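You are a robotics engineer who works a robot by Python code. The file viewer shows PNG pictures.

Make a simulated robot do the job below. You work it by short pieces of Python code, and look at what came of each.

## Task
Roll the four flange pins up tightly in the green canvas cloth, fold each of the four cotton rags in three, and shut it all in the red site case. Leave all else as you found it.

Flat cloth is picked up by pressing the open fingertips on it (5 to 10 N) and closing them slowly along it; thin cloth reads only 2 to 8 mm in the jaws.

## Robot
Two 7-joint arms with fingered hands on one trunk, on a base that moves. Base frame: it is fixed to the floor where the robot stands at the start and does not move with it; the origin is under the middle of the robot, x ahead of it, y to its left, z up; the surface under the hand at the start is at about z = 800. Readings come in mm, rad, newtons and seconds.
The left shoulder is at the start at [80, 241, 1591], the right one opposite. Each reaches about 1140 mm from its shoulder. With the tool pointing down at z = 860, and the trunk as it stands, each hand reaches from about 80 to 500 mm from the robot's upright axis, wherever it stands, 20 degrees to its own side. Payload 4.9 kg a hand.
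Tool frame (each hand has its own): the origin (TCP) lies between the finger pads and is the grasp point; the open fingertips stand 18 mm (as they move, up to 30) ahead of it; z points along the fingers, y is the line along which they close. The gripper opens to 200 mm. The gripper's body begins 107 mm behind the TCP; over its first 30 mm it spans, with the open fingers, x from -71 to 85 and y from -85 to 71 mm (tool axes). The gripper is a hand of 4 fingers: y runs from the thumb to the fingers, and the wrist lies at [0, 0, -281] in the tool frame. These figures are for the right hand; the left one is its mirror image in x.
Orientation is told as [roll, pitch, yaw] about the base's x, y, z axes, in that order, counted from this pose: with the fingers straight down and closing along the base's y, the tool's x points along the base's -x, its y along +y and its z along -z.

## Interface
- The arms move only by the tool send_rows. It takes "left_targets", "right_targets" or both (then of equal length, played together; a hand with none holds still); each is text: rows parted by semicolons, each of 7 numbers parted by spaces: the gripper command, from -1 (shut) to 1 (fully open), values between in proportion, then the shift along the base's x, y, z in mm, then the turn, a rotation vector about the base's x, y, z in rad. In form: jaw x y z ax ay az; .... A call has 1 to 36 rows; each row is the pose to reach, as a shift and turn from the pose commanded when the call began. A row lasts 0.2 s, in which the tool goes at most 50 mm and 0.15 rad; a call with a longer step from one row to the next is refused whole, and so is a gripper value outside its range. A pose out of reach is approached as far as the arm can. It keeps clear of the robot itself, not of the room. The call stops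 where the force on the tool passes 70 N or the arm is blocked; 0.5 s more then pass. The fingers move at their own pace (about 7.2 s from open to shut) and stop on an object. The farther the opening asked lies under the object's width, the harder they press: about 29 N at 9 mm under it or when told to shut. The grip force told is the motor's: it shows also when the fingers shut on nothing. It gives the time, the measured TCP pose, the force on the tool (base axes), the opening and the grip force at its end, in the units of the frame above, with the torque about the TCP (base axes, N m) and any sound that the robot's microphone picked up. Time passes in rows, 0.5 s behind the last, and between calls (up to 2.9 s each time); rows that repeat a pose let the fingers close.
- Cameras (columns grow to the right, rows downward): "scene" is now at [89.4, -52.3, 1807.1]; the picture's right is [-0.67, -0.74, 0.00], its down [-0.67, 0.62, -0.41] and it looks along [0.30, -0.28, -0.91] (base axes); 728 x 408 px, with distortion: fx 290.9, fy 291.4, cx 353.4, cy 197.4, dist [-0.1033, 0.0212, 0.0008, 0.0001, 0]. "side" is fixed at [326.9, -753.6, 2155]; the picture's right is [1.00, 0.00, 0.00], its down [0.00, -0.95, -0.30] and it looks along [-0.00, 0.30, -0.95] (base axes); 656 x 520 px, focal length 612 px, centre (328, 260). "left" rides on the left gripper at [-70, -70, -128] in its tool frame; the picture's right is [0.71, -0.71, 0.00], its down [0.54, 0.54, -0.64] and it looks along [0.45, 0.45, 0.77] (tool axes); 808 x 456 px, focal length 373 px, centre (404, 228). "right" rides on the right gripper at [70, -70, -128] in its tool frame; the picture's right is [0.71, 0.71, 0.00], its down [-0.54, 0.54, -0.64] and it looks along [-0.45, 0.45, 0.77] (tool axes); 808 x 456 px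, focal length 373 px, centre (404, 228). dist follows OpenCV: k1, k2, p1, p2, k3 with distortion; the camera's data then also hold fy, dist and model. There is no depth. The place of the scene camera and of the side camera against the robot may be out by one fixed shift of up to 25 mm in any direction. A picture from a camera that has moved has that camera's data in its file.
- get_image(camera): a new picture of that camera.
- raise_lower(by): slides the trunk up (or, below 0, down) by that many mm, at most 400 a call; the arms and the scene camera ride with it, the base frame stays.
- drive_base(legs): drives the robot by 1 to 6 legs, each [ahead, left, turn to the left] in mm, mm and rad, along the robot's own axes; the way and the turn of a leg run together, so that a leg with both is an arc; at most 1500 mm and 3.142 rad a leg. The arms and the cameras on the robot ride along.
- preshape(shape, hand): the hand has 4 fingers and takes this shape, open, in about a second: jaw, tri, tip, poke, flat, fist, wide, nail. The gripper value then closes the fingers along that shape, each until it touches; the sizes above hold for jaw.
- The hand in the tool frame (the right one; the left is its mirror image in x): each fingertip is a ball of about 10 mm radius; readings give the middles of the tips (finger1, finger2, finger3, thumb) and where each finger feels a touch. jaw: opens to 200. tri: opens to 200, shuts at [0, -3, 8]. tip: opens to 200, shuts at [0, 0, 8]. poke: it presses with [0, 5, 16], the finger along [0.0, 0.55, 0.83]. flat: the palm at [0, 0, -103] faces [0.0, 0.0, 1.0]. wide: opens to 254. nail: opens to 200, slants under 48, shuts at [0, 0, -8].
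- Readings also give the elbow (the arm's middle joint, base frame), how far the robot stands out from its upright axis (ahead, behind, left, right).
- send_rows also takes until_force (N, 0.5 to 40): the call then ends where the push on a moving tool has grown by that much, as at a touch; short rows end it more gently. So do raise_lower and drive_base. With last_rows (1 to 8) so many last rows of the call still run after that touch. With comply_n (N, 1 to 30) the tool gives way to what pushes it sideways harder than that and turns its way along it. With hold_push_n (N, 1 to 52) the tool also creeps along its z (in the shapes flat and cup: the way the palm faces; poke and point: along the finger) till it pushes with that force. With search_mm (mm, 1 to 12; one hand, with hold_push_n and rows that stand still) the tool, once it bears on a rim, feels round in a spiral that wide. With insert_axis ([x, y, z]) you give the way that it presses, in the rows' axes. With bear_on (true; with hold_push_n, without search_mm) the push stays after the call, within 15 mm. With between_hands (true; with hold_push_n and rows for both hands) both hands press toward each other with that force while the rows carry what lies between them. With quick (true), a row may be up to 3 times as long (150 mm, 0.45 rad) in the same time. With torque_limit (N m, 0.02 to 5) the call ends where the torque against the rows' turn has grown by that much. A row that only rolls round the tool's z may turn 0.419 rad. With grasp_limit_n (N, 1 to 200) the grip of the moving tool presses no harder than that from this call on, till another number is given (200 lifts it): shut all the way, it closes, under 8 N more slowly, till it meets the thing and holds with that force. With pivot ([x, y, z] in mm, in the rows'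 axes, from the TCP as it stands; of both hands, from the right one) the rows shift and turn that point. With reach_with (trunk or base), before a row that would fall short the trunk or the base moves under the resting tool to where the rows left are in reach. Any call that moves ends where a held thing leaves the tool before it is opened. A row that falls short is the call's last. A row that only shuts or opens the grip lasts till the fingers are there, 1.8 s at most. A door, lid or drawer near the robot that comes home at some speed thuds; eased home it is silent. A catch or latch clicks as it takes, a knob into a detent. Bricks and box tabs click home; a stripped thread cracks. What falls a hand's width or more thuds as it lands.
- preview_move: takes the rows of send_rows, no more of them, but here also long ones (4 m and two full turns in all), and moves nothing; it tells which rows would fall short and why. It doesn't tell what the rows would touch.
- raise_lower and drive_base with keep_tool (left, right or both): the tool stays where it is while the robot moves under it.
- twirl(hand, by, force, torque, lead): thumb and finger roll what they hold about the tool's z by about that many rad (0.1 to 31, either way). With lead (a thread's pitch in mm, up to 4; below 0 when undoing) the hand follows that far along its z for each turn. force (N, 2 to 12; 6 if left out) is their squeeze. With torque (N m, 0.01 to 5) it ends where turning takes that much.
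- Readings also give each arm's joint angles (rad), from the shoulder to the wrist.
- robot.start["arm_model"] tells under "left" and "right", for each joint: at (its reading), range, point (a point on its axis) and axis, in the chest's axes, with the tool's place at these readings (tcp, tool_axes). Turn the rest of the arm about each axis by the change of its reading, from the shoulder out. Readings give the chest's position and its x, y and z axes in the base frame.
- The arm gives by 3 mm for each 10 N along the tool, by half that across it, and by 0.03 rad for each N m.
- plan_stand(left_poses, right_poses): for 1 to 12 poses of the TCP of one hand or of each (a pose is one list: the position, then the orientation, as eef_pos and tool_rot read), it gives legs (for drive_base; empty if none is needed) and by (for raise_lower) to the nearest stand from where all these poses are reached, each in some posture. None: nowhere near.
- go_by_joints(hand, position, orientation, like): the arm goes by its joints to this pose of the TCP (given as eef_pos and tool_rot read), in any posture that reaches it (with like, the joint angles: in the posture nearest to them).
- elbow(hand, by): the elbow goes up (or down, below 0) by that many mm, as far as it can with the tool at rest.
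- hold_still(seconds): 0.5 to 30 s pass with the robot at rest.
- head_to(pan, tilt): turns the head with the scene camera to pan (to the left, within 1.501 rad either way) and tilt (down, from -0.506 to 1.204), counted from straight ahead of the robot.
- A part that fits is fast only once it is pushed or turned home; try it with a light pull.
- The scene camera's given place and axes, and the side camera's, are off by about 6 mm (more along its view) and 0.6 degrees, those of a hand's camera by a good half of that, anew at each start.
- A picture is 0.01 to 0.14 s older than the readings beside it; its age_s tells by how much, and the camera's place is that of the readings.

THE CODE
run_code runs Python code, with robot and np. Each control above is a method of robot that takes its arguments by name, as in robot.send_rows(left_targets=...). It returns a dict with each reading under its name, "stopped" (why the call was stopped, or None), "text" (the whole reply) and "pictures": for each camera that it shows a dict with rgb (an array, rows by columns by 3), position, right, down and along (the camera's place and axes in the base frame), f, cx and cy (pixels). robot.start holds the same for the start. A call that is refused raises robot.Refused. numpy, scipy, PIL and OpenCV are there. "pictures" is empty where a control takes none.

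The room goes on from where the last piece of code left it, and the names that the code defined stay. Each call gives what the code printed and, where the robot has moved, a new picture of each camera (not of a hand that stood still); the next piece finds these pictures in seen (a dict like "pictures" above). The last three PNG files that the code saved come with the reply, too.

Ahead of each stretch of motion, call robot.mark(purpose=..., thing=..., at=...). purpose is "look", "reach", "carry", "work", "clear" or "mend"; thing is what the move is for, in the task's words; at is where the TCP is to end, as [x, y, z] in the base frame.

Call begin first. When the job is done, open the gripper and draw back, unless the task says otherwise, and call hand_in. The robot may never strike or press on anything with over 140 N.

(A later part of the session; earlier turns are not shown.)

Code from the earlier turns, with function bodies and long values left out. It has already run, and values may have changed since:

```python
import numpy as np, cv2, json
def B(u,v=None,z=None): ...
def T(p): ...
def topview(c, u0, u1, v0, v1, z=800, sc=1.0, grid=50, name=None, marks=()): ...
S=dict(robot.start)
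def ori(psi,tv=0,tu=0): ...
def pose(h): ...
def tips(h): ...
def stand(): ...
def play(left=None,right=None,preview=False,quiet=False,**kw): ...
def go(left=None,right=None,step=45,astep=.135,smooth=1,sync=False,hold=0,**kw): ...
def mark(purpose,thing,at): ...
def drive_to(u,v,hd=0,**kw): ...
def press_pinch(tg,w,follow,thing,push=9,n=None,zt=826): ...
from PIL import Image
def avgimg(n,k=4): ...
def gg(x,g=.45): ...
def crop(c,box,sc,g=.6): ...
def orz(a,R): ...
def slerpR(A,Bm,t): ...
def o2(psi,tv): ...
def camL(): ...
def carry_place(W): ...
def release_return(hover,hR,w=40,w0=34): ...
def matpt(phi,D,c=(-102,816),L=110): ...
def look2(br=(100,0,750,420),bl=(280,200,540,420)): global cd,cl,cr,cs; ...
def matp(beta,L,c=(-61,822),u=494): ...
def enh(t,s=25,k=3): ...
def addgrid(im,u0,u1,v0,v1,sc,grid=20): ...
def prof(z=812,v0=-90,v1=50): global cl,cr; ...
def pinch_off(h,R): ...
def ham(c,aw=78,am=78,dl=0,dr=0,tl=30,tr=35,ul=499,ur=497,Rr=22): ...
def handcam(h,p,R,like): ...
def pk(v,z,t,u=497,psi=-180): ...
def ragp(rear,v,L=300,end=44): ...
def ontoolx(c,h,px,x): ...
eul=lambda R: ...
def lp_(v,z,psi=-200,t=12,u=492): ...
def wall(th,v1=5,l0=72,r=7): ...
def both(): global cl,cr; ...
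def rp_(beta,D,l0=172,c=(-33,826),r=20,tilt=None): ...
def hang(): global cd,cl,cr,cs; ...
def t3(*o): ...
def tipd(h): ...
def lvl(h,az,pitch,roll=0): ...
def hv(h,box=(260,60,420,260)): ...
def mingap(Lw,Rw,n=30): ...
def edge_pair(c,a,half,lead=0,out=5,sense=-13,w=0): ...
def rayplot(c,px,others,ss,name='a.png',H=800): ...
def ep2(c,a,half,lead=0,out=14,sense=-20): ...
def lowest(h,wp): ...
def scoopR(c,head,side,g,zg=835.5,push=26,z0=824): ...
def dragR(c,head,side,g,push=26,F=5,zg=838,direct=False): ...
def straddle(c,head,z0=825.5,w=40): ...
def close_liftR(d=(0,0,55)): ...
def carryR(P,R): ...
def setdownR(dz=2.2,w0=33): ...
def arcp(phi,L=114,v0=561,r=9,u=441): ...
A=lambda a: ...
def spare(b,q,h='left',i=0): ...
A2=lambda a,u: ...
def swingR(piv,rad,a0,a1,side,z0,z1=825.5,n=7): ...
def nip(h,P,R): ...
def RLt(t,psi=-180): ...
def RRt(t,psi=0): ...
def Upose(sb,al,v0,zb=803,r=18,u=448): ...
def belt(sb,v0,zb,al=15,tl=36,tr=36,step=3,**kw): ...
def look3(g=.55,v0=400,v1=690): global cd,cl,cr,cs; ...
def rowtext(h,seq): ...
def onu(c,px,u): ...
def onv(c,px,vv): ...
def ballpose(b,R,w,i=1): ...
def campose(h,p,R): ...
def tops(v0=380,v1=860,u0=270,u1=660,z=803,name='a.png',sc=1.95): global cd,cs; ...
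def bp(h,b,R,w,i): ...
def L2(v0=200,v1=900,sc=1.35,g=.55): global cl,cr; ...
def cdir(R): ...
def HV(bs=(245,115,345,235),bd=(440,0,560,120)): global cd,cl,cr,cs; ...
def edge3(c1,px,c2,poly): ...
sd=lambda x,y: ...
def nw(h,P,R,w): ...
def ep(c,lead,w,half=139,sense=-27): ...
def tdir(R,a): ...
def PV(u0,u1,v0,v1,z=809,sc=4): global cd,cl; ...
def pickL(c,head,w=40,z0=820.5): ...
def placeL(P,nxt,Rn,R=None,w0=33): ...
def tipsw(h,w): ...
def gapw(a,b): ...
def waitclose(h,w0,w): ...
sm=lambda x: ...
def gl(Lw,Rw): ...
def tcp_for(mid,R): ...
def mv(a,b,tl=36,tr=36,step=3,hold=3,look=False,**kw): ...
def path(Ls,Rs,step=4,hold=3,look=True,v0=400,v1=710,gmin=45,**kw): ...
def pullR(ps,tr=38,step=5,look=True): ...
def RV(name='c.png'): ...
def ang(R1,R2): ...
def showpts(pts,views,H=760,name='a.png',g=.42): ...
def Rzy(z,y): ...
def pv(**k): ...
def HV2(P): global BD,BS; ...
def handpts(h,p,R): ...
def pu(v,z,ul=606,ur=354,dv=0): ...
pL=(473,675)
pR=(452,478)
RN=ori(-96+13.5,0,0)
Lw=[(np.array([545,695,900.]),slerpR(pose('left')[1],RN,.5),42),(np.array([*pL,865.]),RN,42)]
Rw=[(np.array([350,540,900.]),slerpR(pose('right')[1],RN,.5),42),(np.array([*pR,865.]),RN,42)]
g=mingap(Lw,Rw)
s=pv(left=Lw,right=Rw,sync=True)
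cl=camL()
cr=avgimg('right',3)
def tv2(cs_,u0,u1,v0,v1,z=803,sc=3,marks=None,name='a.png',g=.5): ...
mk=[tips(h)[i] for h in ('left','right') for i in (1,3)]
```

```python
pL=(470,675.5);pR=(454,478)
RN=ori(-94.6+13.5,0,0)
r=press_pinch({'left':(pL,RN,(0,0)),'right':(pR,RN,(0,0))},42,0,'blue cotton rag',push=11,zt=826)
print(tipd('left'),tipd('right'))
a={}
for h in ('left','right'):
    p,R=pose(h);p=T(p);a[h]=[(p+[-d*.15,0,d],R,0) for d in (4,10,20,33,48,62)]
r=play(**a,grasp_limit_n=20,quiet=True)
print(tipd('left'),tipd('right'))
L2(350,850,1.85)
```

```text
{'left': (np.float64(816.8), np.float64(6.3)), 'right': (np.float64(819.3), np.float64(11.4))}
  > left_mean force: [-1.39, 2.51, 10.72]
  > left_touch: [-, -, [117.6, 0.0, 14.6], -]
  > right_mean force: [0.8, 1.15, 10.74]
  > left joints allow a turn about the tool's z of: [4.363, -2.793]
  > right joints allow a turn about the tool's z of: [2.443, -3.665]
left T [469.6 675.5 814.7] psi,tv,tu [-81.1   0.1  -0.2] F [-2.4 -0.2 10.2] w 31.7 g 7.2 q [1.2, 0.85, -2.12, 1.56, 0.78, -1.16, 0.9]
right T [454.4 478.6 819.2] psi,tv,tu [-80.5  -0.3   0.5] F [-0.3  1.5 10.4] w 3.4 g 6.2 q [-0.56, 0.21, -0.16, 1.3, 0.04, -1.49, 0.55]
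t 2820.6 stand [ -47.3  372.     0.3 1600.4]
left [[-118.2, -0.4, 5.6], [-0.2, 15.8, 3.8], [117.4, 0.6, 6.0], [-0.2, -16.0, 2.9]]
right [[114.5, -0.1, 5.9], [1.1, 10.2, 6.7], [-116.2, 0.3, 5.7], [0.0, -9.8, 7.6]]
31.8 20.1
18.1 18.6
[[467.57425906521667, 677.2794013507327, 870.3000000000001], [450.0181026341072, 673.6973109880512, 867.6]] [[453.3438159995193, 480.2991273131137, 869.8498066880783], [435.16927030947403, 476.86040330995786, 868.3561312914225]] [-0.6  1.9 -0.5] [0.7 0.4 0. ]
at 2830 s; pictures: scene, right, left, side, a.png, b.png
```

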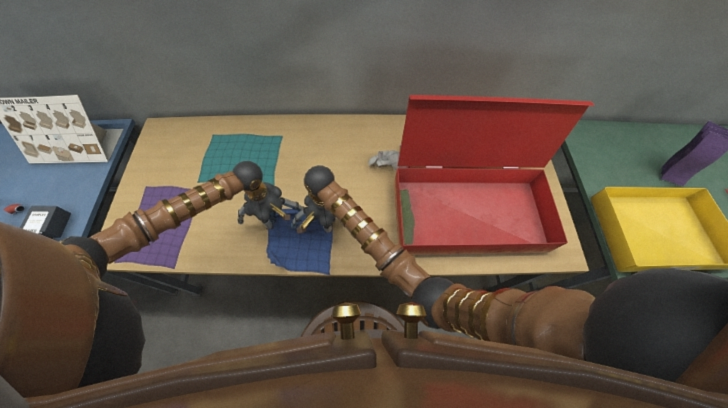

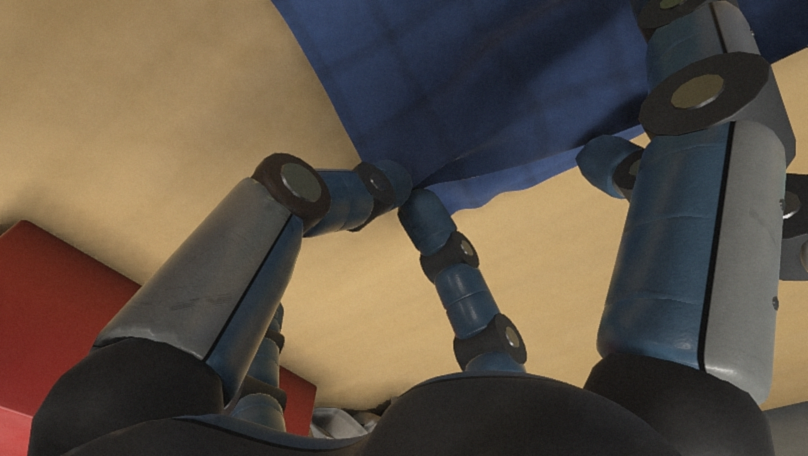

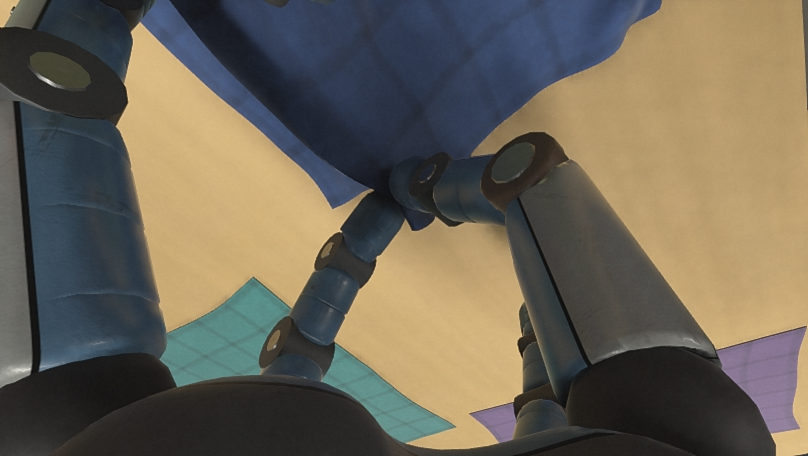

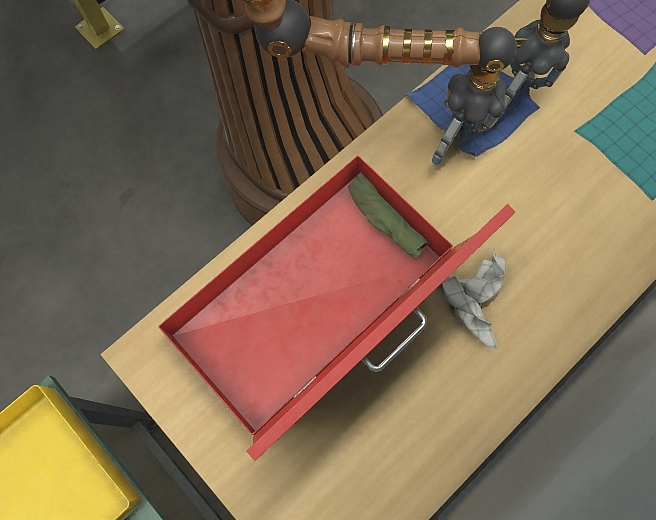

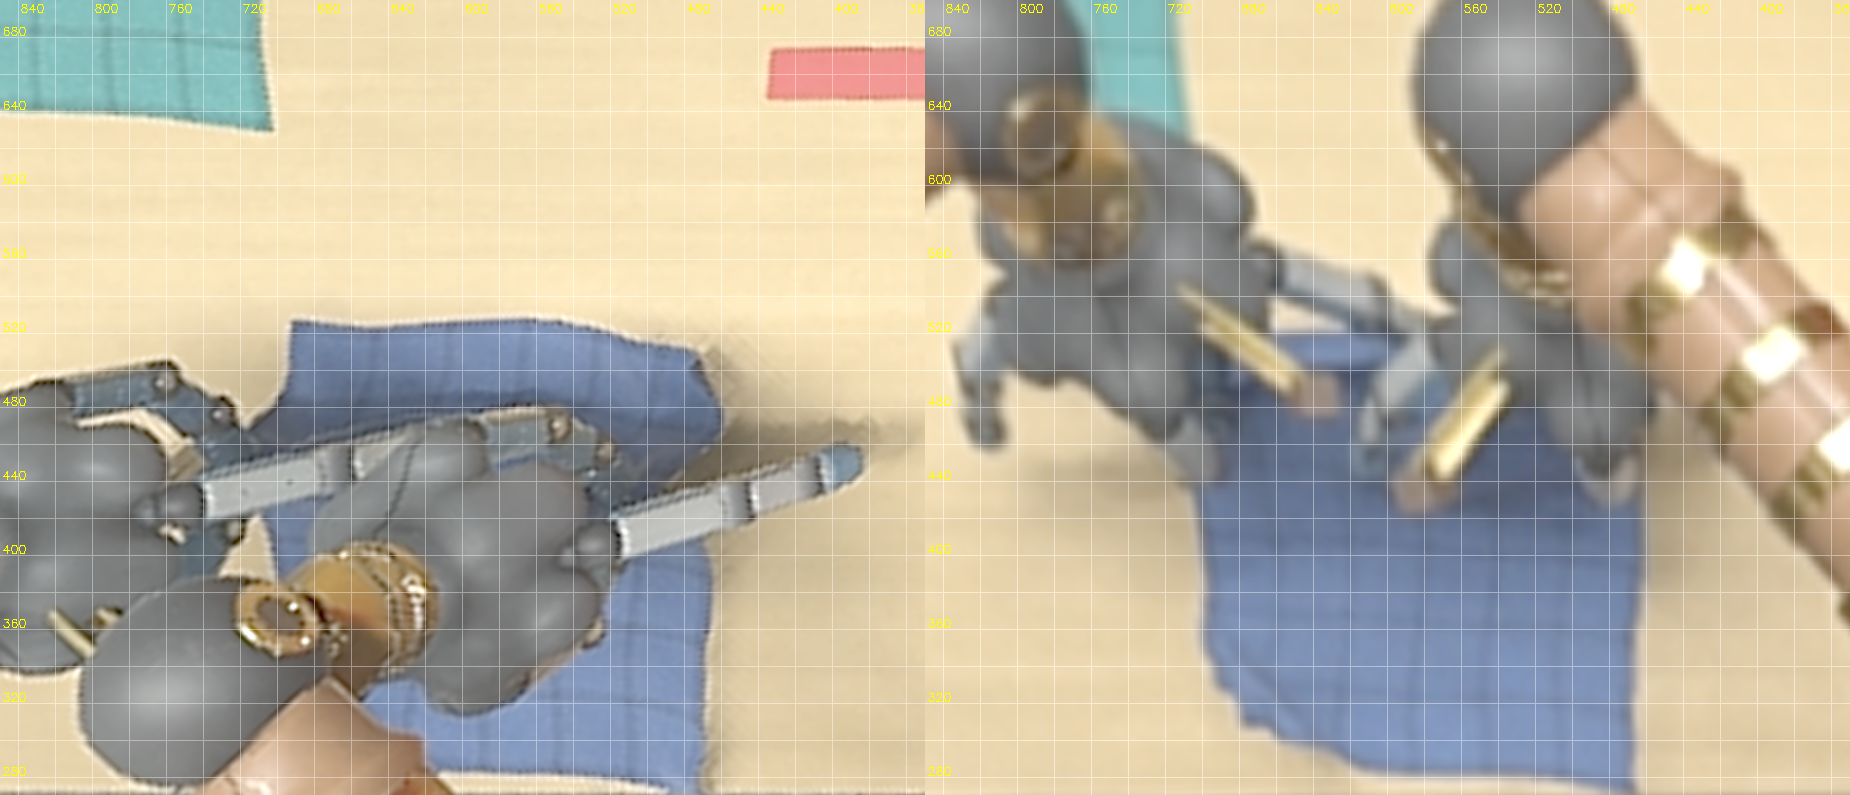

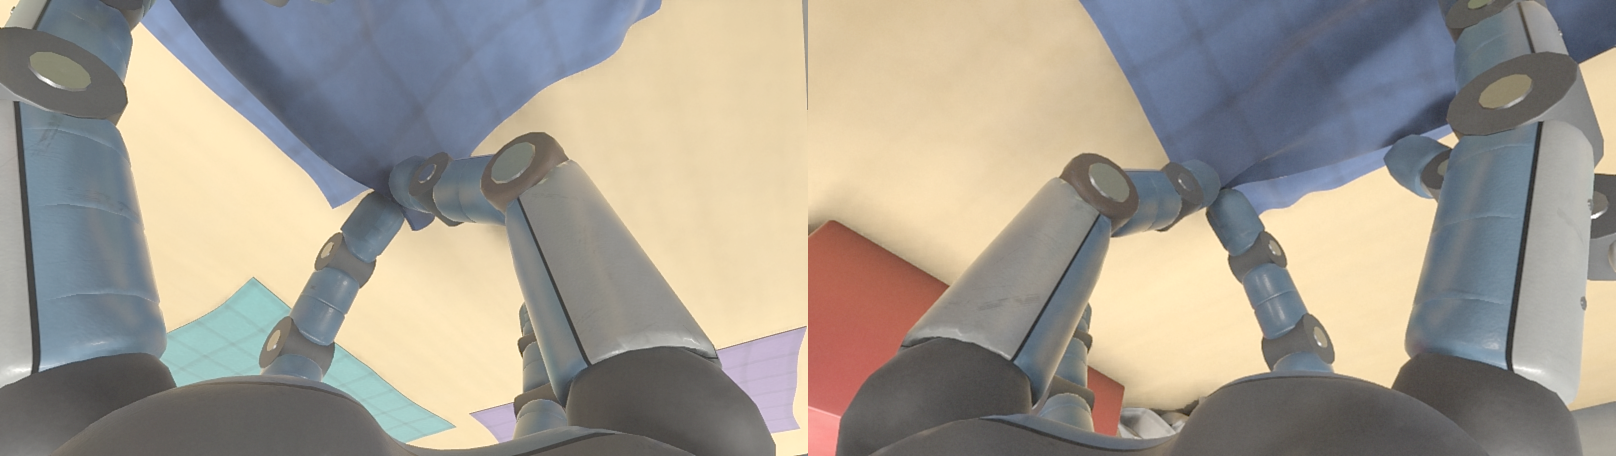

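```python
def np2(u,v,z,tv=0,half=100,se=13.5,a=0,out=0):
    d=np.array([-np.sin(np.radians(a)),np.cos(np.radians(a)),0])*half;c=np.array([u,v,z],float)
    return nip('left',c+d,orz(a,ori(-90+se,tv,-out))),nip('right',c-d,orz(a,ori(-90+se,tv,out)))
def run2(seq,step=25,hold=2,gmin=39,astep=.1,**kw):
    Lw=[s[0] for s in seq];Rw=[s[1] for s in seq]
    g=min(mingap(Lw,Rw));s=pv(left=Lw,right=Rw,sync=True)
    assert g[0]>=gmin and s=='OK',(g,s)
    r=go(left=Lw,right=Rw,sync=True,step=step,astep=astep,hold=hold,quiet=True,**kw)
    f=lambda h:T(np.array(S[h+'_mean force'] if hold>=2 else S[h+'_force'])).round(1)
    print('gap',g,'FL',f('left'),'FR',f('right'),'tipd',tipd('left'),tipd('right'),r.get('stopped'))
    return r
mark('carry','blue cotton rag',(490,15,1050))
r=run2([np2(450,575,960,a=-3,half=99.5),np2(465,540,1080,-8),np2(500,420,1165,-15)],step=30)
HV2((500,420,1050))
```

```text
gap (49, 197) FL [-1.4  0.7 -1.2] FR [-0.4  0.7 -0.6] tipd 18.1 18.5 None
(286, 116, 396, 236) (412, 38, 552, 178)
scale 7.0 6.0 tipd 18.1 18.5
at 2845 s; pictures: scene, right, left, side, a.png, b.png
```

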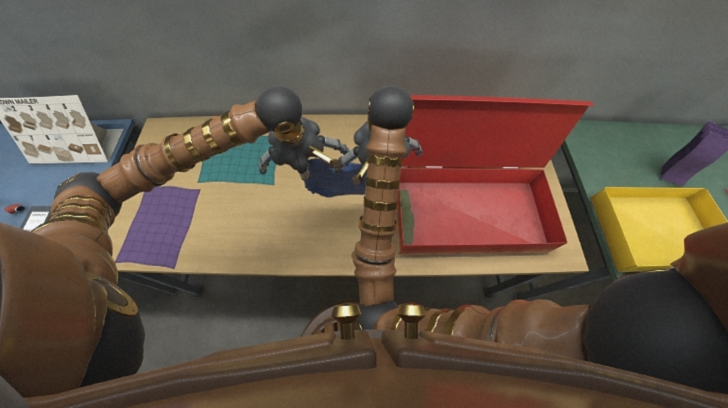

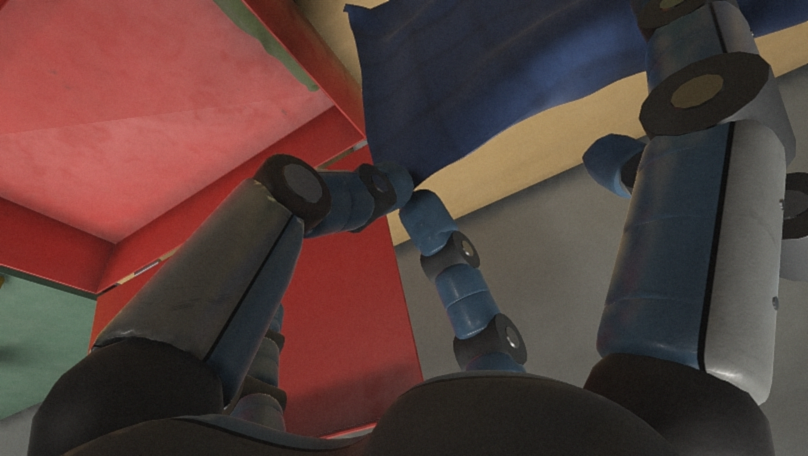

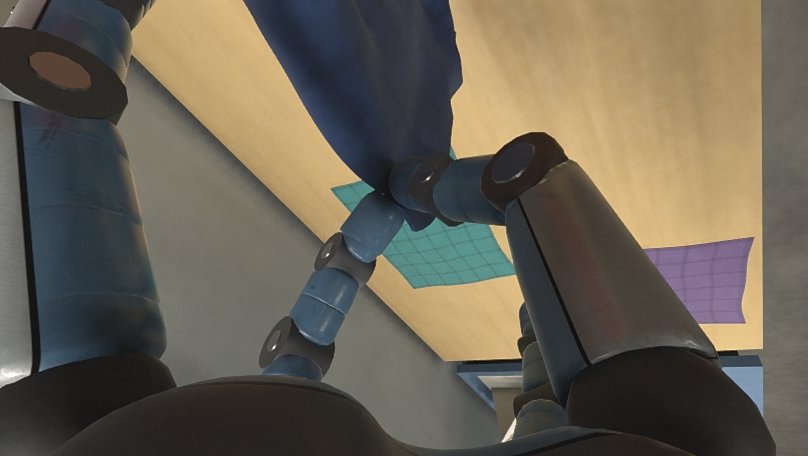

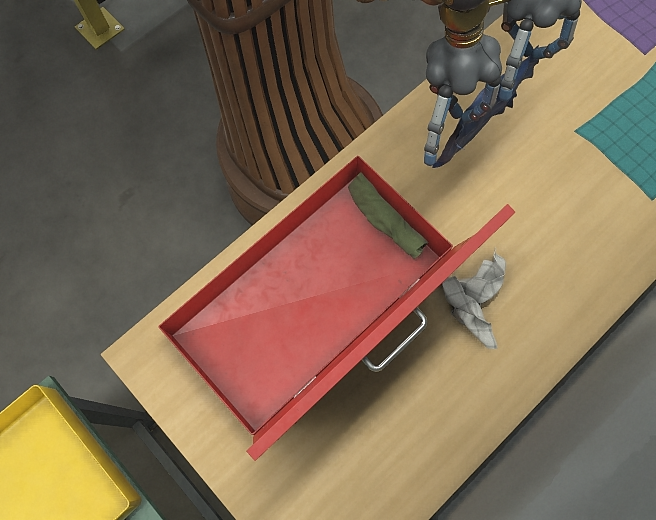

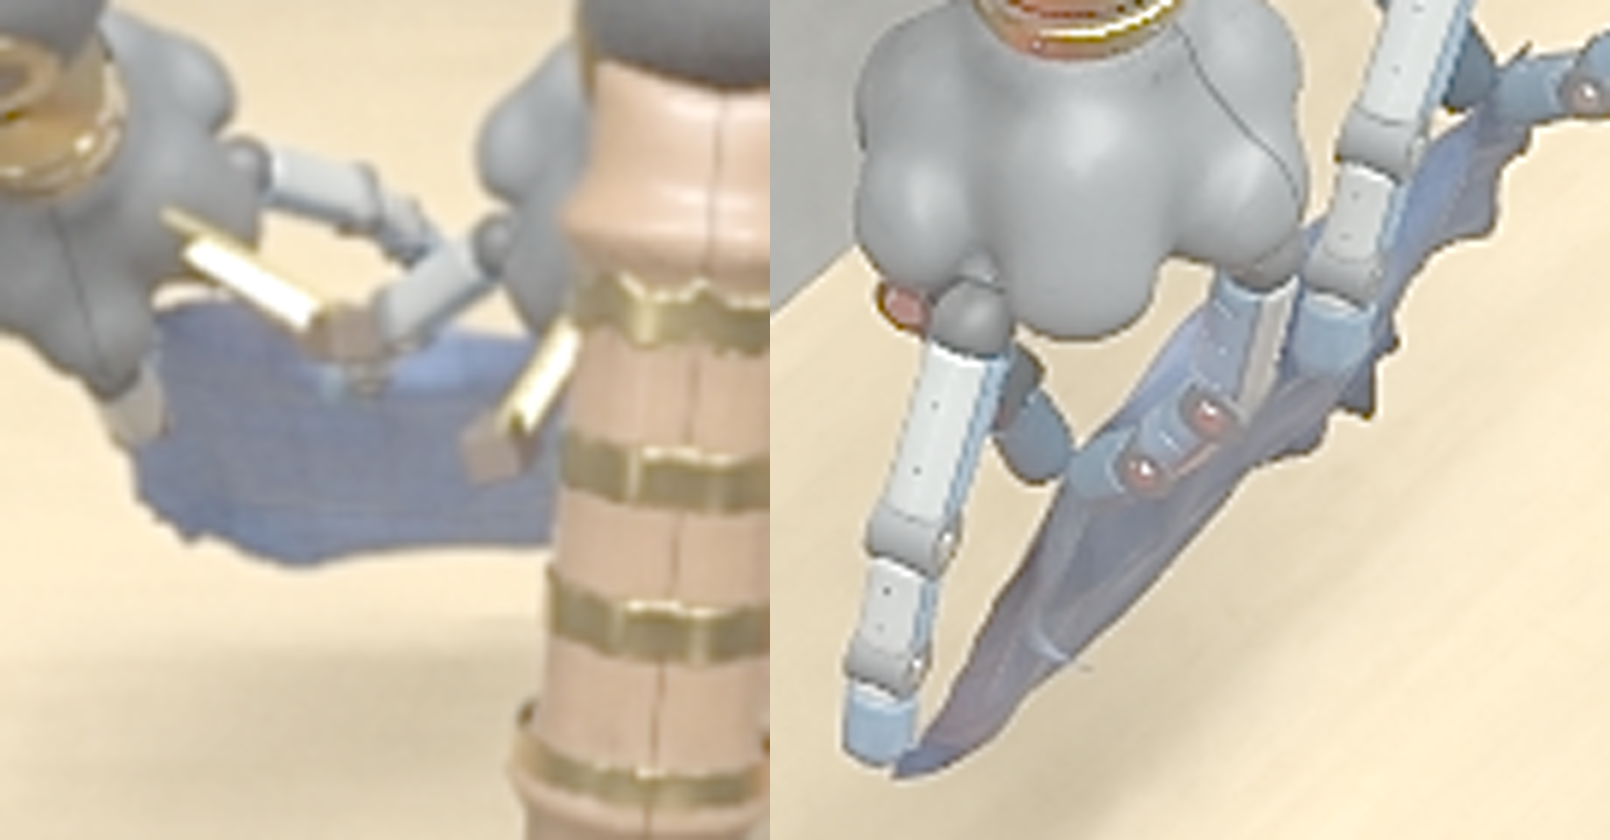

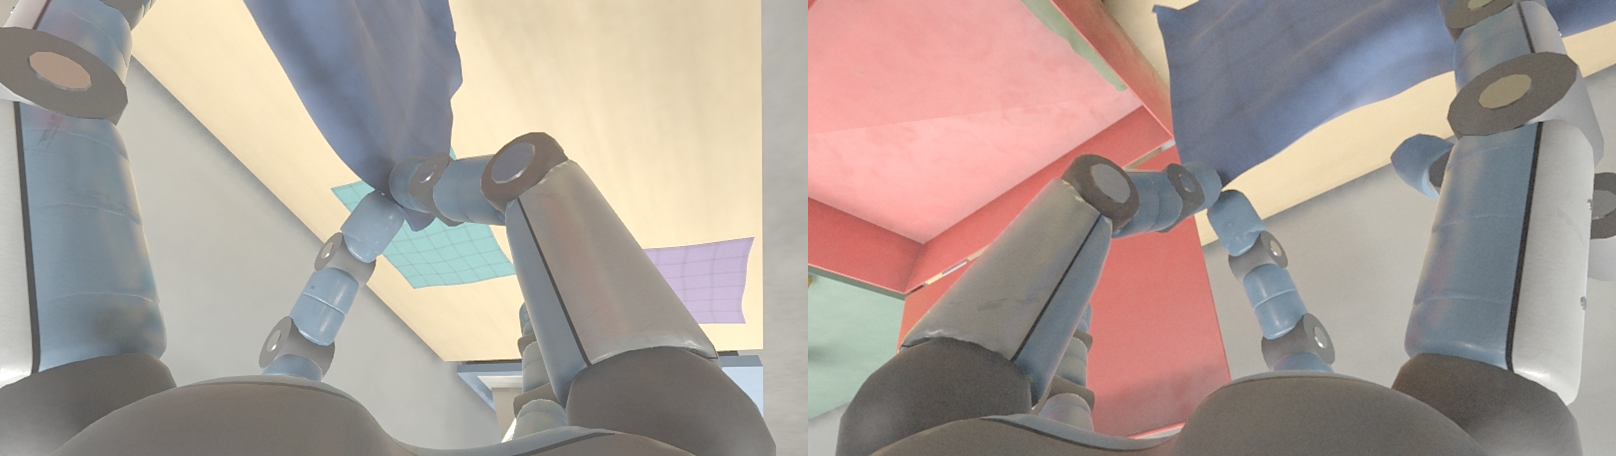

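```python
print(T(np.array(S['right_elbow'])),T(np.array(S['left_elbow'])),S['stands out'])
mark('carry','blue cotton rag',(500,-162,1170))
r=drive_to(-47,-110,0)
print(stand(),T(pose('left')[0]),T(pose('right')[0]))
cd=avgimg('side',4);cs=avgimg('scene',4)
pts=[*tips('left'),*tips('right'),(348,219,910),(348,-349,910),(632,219,805),(632,-349,805)]
showpts(pts,[(cd,(140,130,480,460)),(cs,(240,60,500,280))],H=800,g=.55)
```

```text
[  83.7  331.6 1203. ] [ 281.7  897.4 1361. ] [600.0, 300.0, 610.0, 330.0]
left T [ 502.7   31.8 1168.9] psi,tv,tu [-76.8 -14.9   0.2] F [-1.3  2.1 -0.3] w 17.2 g 19.5 q [0.95, 1.02, -1.72, 2.28, 0.79, -1.75, 1.48]
right T [ 499.4 -169.1 1171.5] psi,tv,tu [-77. -15.  -0.] F [-0.1  0.8 -0.1] w 1.9 g 20.2 q [-1.51, 0.45, 1.27, 2.22, -0.54, -2.01, -0.33]
t 2848.7 stand [ -45.1 -113.8   -0.4 1601. ]
(np.float64(-45.09787242072125), np.float64(-113.76124956734762), np.float64(-0.41172231877983545), 1601.0) [ 502.7   31.8 1168.9] [ 499.4 -169.1 1171.5]
at 2849 s; pictures: scene, right, left, side, a.png
```

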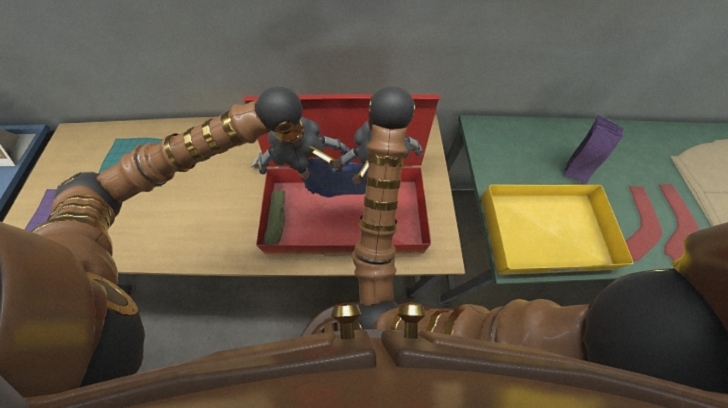

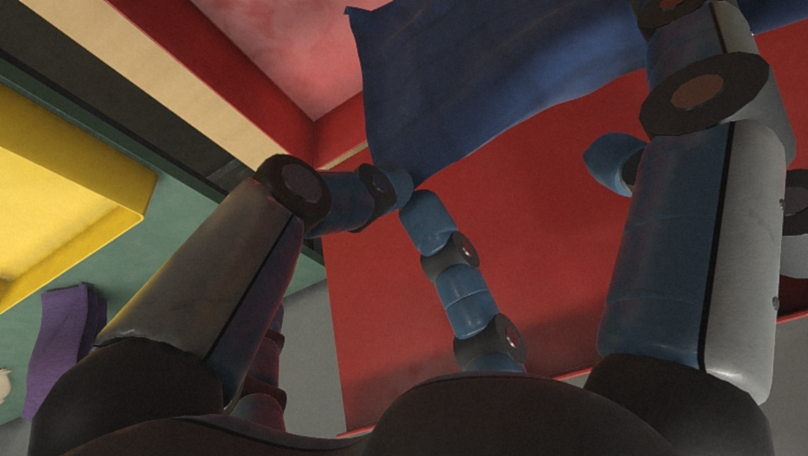

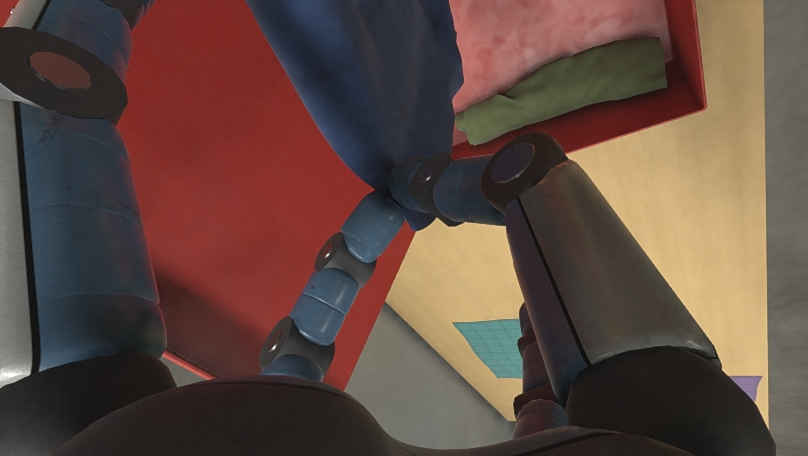

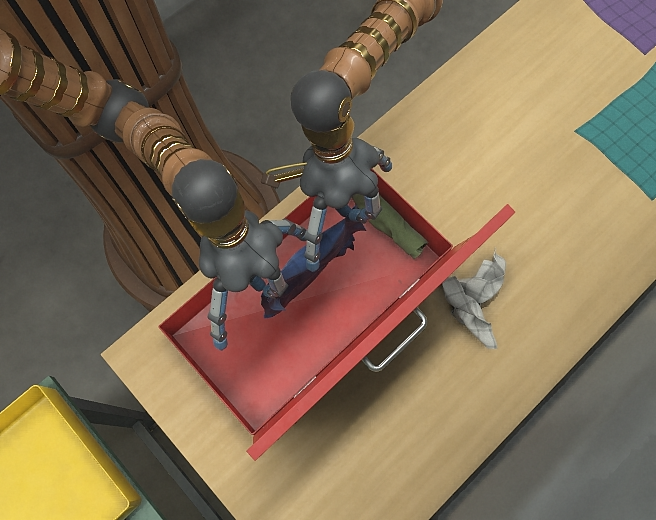

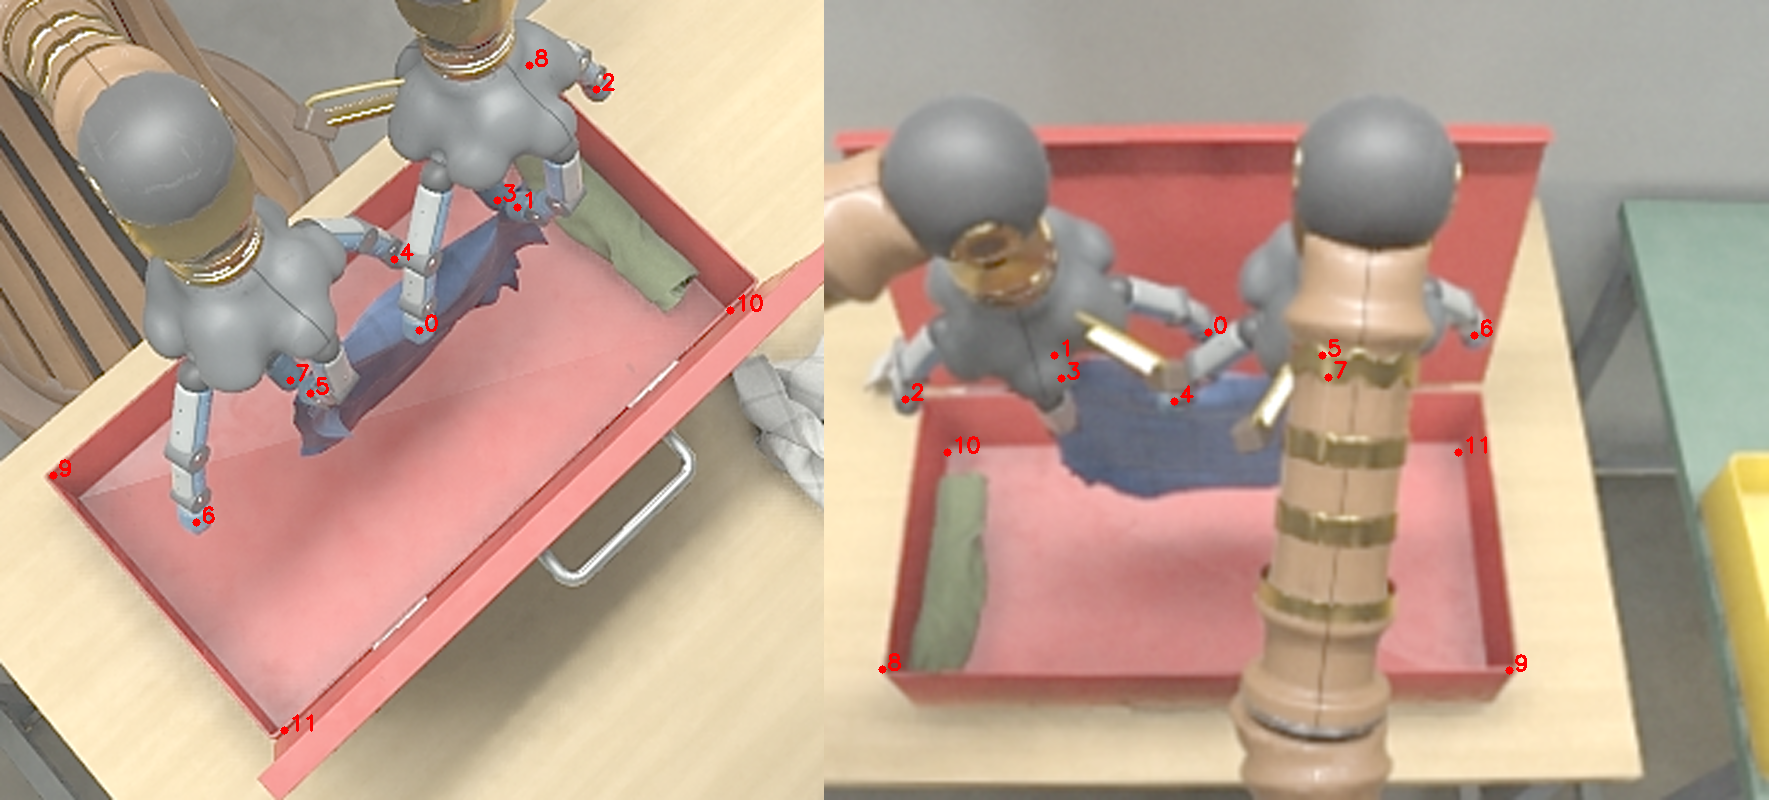

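```python
def hspheres(h,p,R,w):
    s=-1 if h=='left' else 1;o=w/2;op=w>0;P=[]
    for q in (1,-1):
        ch=[(0,q*(9+o),8,10),(0,q*(38+o*.9),-16,13),(0,q*(70+o*.6),-48,16),(0,q*55,-110,18)]
        sp=[(q*152,0,-12,10),(q*132,0,-42,13),(q*105,0,-68,15),(q*55,0,-110,18)] if op else [(q*124,0,5,10),(q*118,0,-28,13),(q*98,0,-60,15),(q*55,0,-110,18)]
        for c in (ch,sp):
            c=np.array(c,float)
            for a,b in zip(c[:-1],c[1:]):P+=[a+(b-a)*f for f in np.linspace(0,1,6)]
    P+=[(58*np.cos(a),58*np.sin(a),-130,28) for a in np.arange(8)*np.pi/4]+[(70*s,-70,-128,18),(60*s,-60,-155,12),(0,0,-200,45),(0,0,-281,55)]
    P=np.array(P,float);return T(P[:,:3]@R.T+B(np.array(p,float))),P[:,3]
def boxd(P,lo,hi): return np.linalg.norm(np.maximum(np.maximum(np.array(lo)-P,P-np.array(hi)),0),axis=1)
def caseclr(h,wp,lid=True):
    P,r=hspheres(h,*wp)
    bx={'front':((342,-354,800),(348,224,910)),'back':((633,-354,800),(642,224,910)),'left':((342,219,800),(642,224,910)),'right':((342,-354,800),(642,-349,910)),'floor':((342,-354,700),(642,224,805)),'roll':((355,158,800),(598,219,848))}
    d={k:(boxd(P,*b)-r).min() for k,b in bx.items()}
    if lid:
        c,s=np.cos(np.radians(10)),np.sin(np.radians(10));Q=P-[645,0,911];Q=np.c_[Q[:,0]*c-Q[:,2]*s,Q[:,1],Q[:,0]*s+Q[:,2]*c]
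        d['lid']=(boxd(Q,(0,-360,0),(4,230,306))-r).min()
        d['skirt']=min((boxd(Q,*b)-r).min() for b in [((-19,224,0),(0,230,306)),((-19,-360,0),(0,-354,306)),((-19,-360,302),(0,230,306))])
    return d
def clr2(s):
    a,b=caseclr('left',s[0]),caseclr('right',s[1]);d={k:round(min(a[k],b[k])) for k in a};return dict(sorted(d.items(),key=lambda x:x[1])[:3])
VC=-85
for u,z,tv in [(480,1040,-20),(492,1010,-22),(520,975,-25),(560,945,-32),(592,920,-38),(600,918,-40),(560,900,-30),(530,870,-25),(503,838,-22)]:
    print(u,z,tv,clr2(np2(u,VC,z,tv)))
def opn(s,w): return tuple((x[0],x[1],w) for x in s)
print(clr2(opn(np2(503,VC,842,-22),24)))
Image.fromarray(crop(camL(),(440,0,720,170),5,.45)).save('a.png')
```

```text
480 1040 -20 {'lid': 134, 'left': 135, 'right': 138}
492 1010 -22 {'right': 110, 'left': 111, 'lid': 120}
520 975 -25 {'right': 80, 'left': 88, 'lid': 91}
560 945 -32 {'lid': 56, 'right': 57, 'back': 58}
592 920 -38 {'back': 22, 'lid': 22, 'skirt': 41}
600 918 -40 {'back': 15, 'lid': 15, 'skirt': 39}
560 900 -30 {'right': 33, 'roll': 33, 'back': 36}
530 870 -25 {'roll': 14, 'right': 33, 'floor': 42}
503 838 -22 {'floor': 12, 'roll': 12, 'front': 15}
{'roll': -10, 'right': 6, 'floor': 16}
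at 2849 s; pictures: a.png
```

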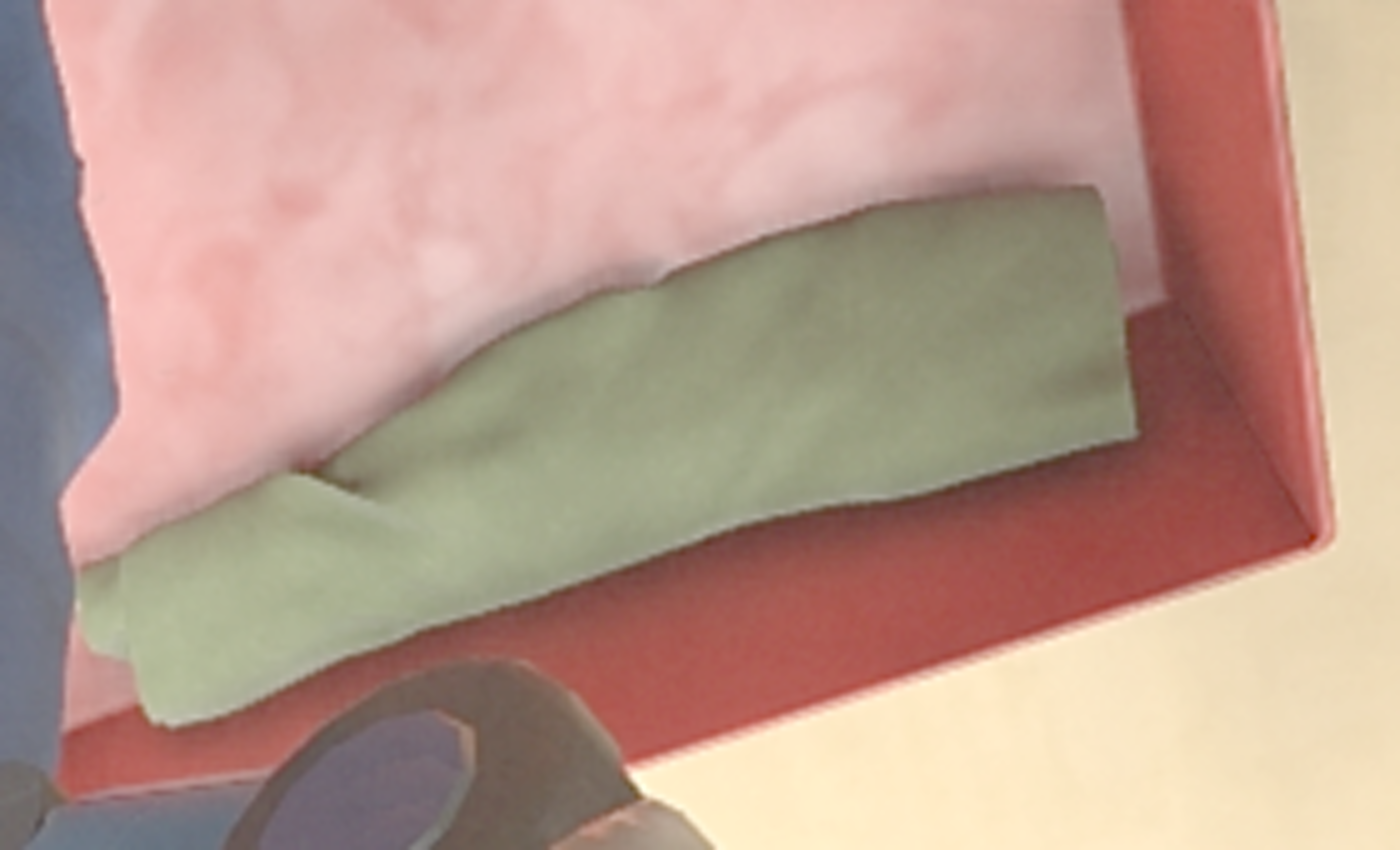

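```python
VC=-81
mark('work','blue cotton rag',(592,VC-100,926))
r=run2([np2(472,VC,1060,-20),np2(482,VC,1015,-22),np2(520,VC,974,-26),np2(560,VC,944,-32),np2(592,VC,921,-38)],step=18)
def CV(z=808,sc=2.4,u0=335,u1=655,v0=-250,v1=130):
    global cs,cd,cl,cr
    cs=avgimg('scene',5);cd=avgimg('side',5);cl=camL();cr=avgimg('right',3)
    tv2((cd,cs),u0,u1,v0,v1,z=z,sc=sc,g=.55)
    Image.fromarray(np.hstack([gg(cl['rgb'],.45),gg(cr['rgb'],.45)])).save('b.png')
CV()
```

```text
gap (48, 199) FL [-1.6  1.4 -0. ] FR [-0.5  1.7  0.6] tipd 18.1 19.9 None
at 2862 s; pictures: scene, right, left, side, a.png, b.png
```

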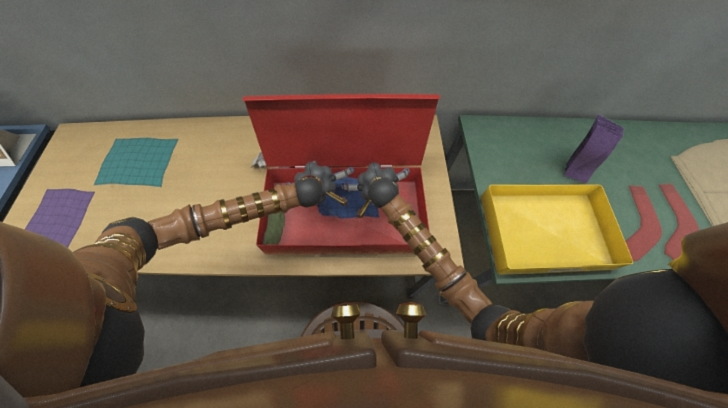

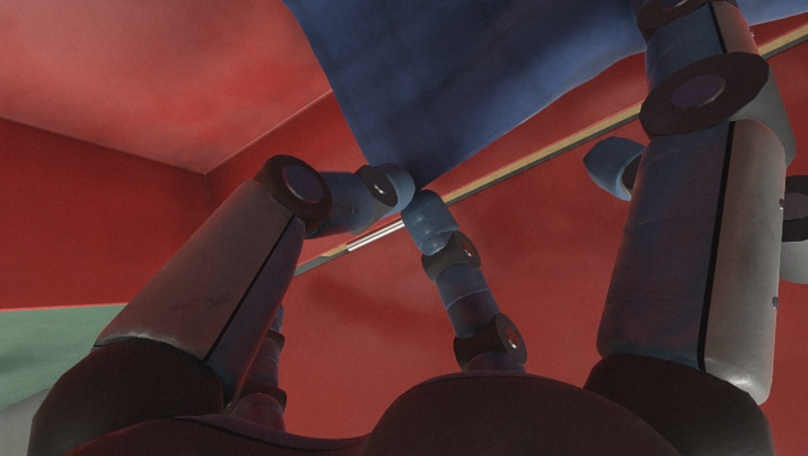

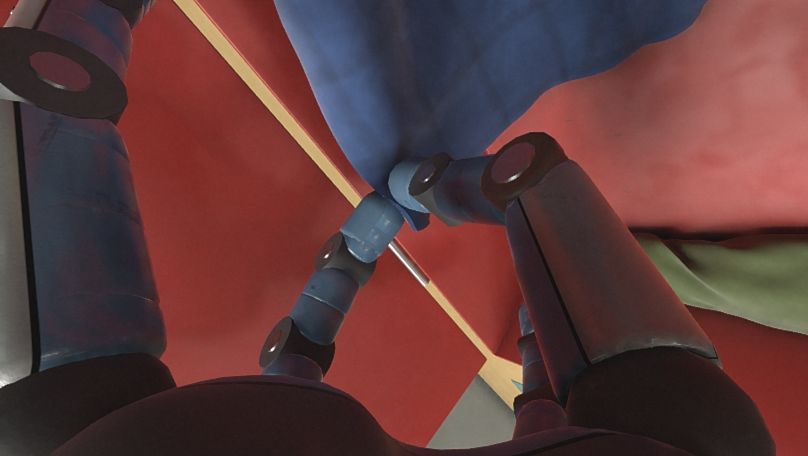

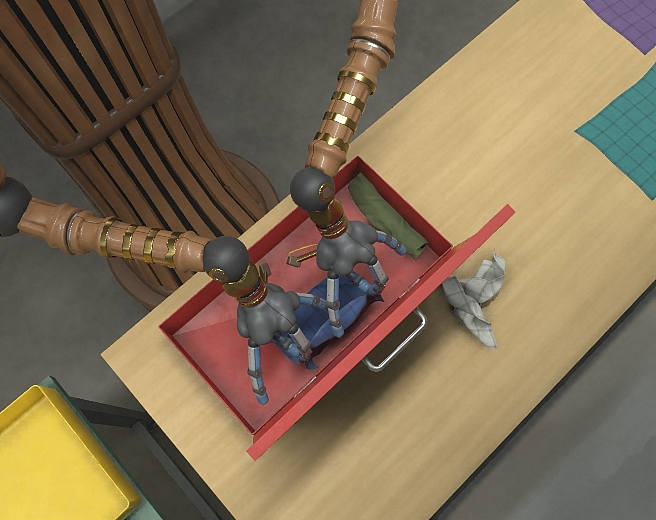

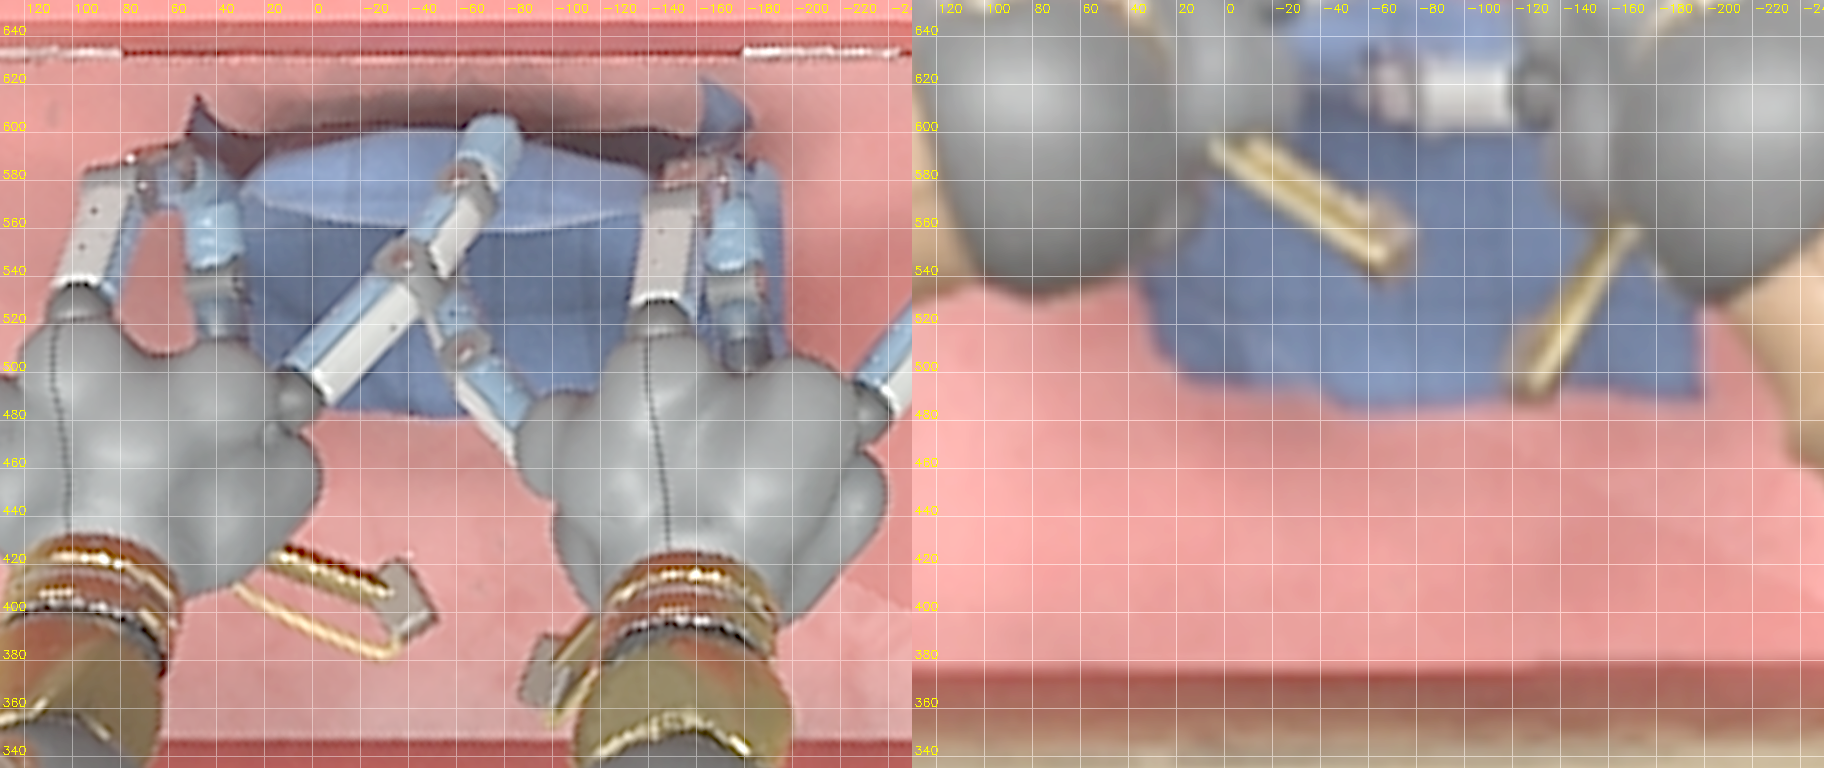

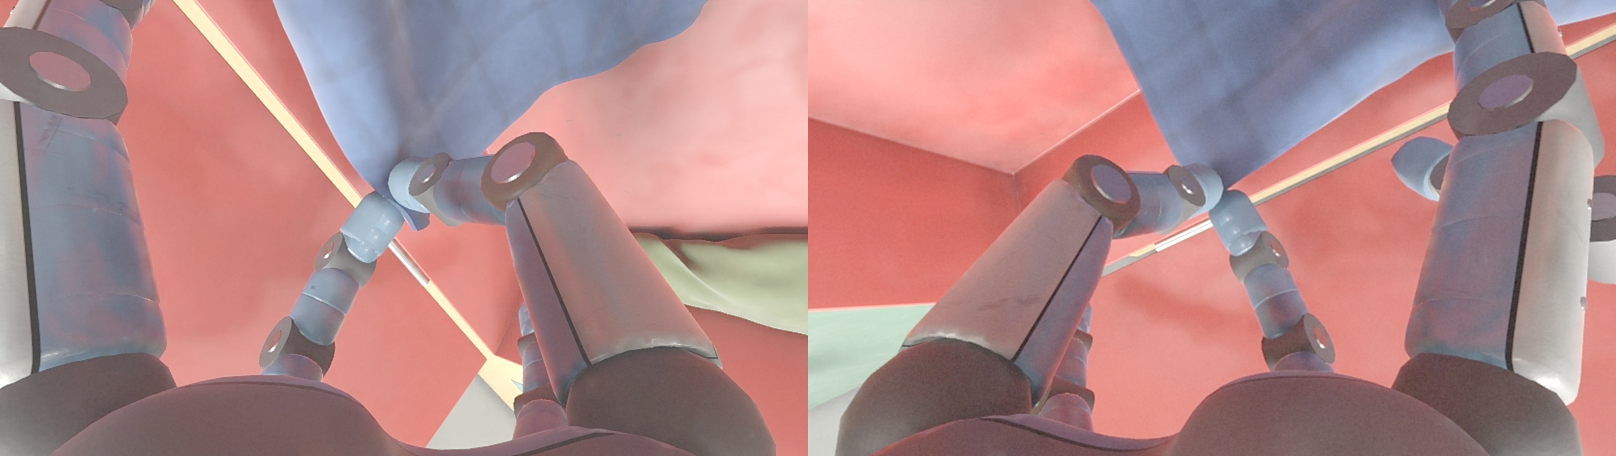

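```python
mark('work','blue cotton rag',(494,VC-100,845))
seq=[np2(560,VC,912,-33),np2(530,VC,889,-27),np2(508,VC,862,-21),np2(496,VC,838,-17)]
print([clr2(s) for s in seq[-2:]])
r=run2(seq,step=14)
CV()
```

```text
[{'roll': 8, 'floor': 36, 'right': 37}, {'roll': 8, 'floor': 14, 'front': 24}]
gap (50, 199) FL [-1.1  0.7 -1.2] FR [-0.6  0.5  0.1] tipd 17.4 18.9 None
at 2872 s; pictures: scene, right, left, side, a.png, b.png
```

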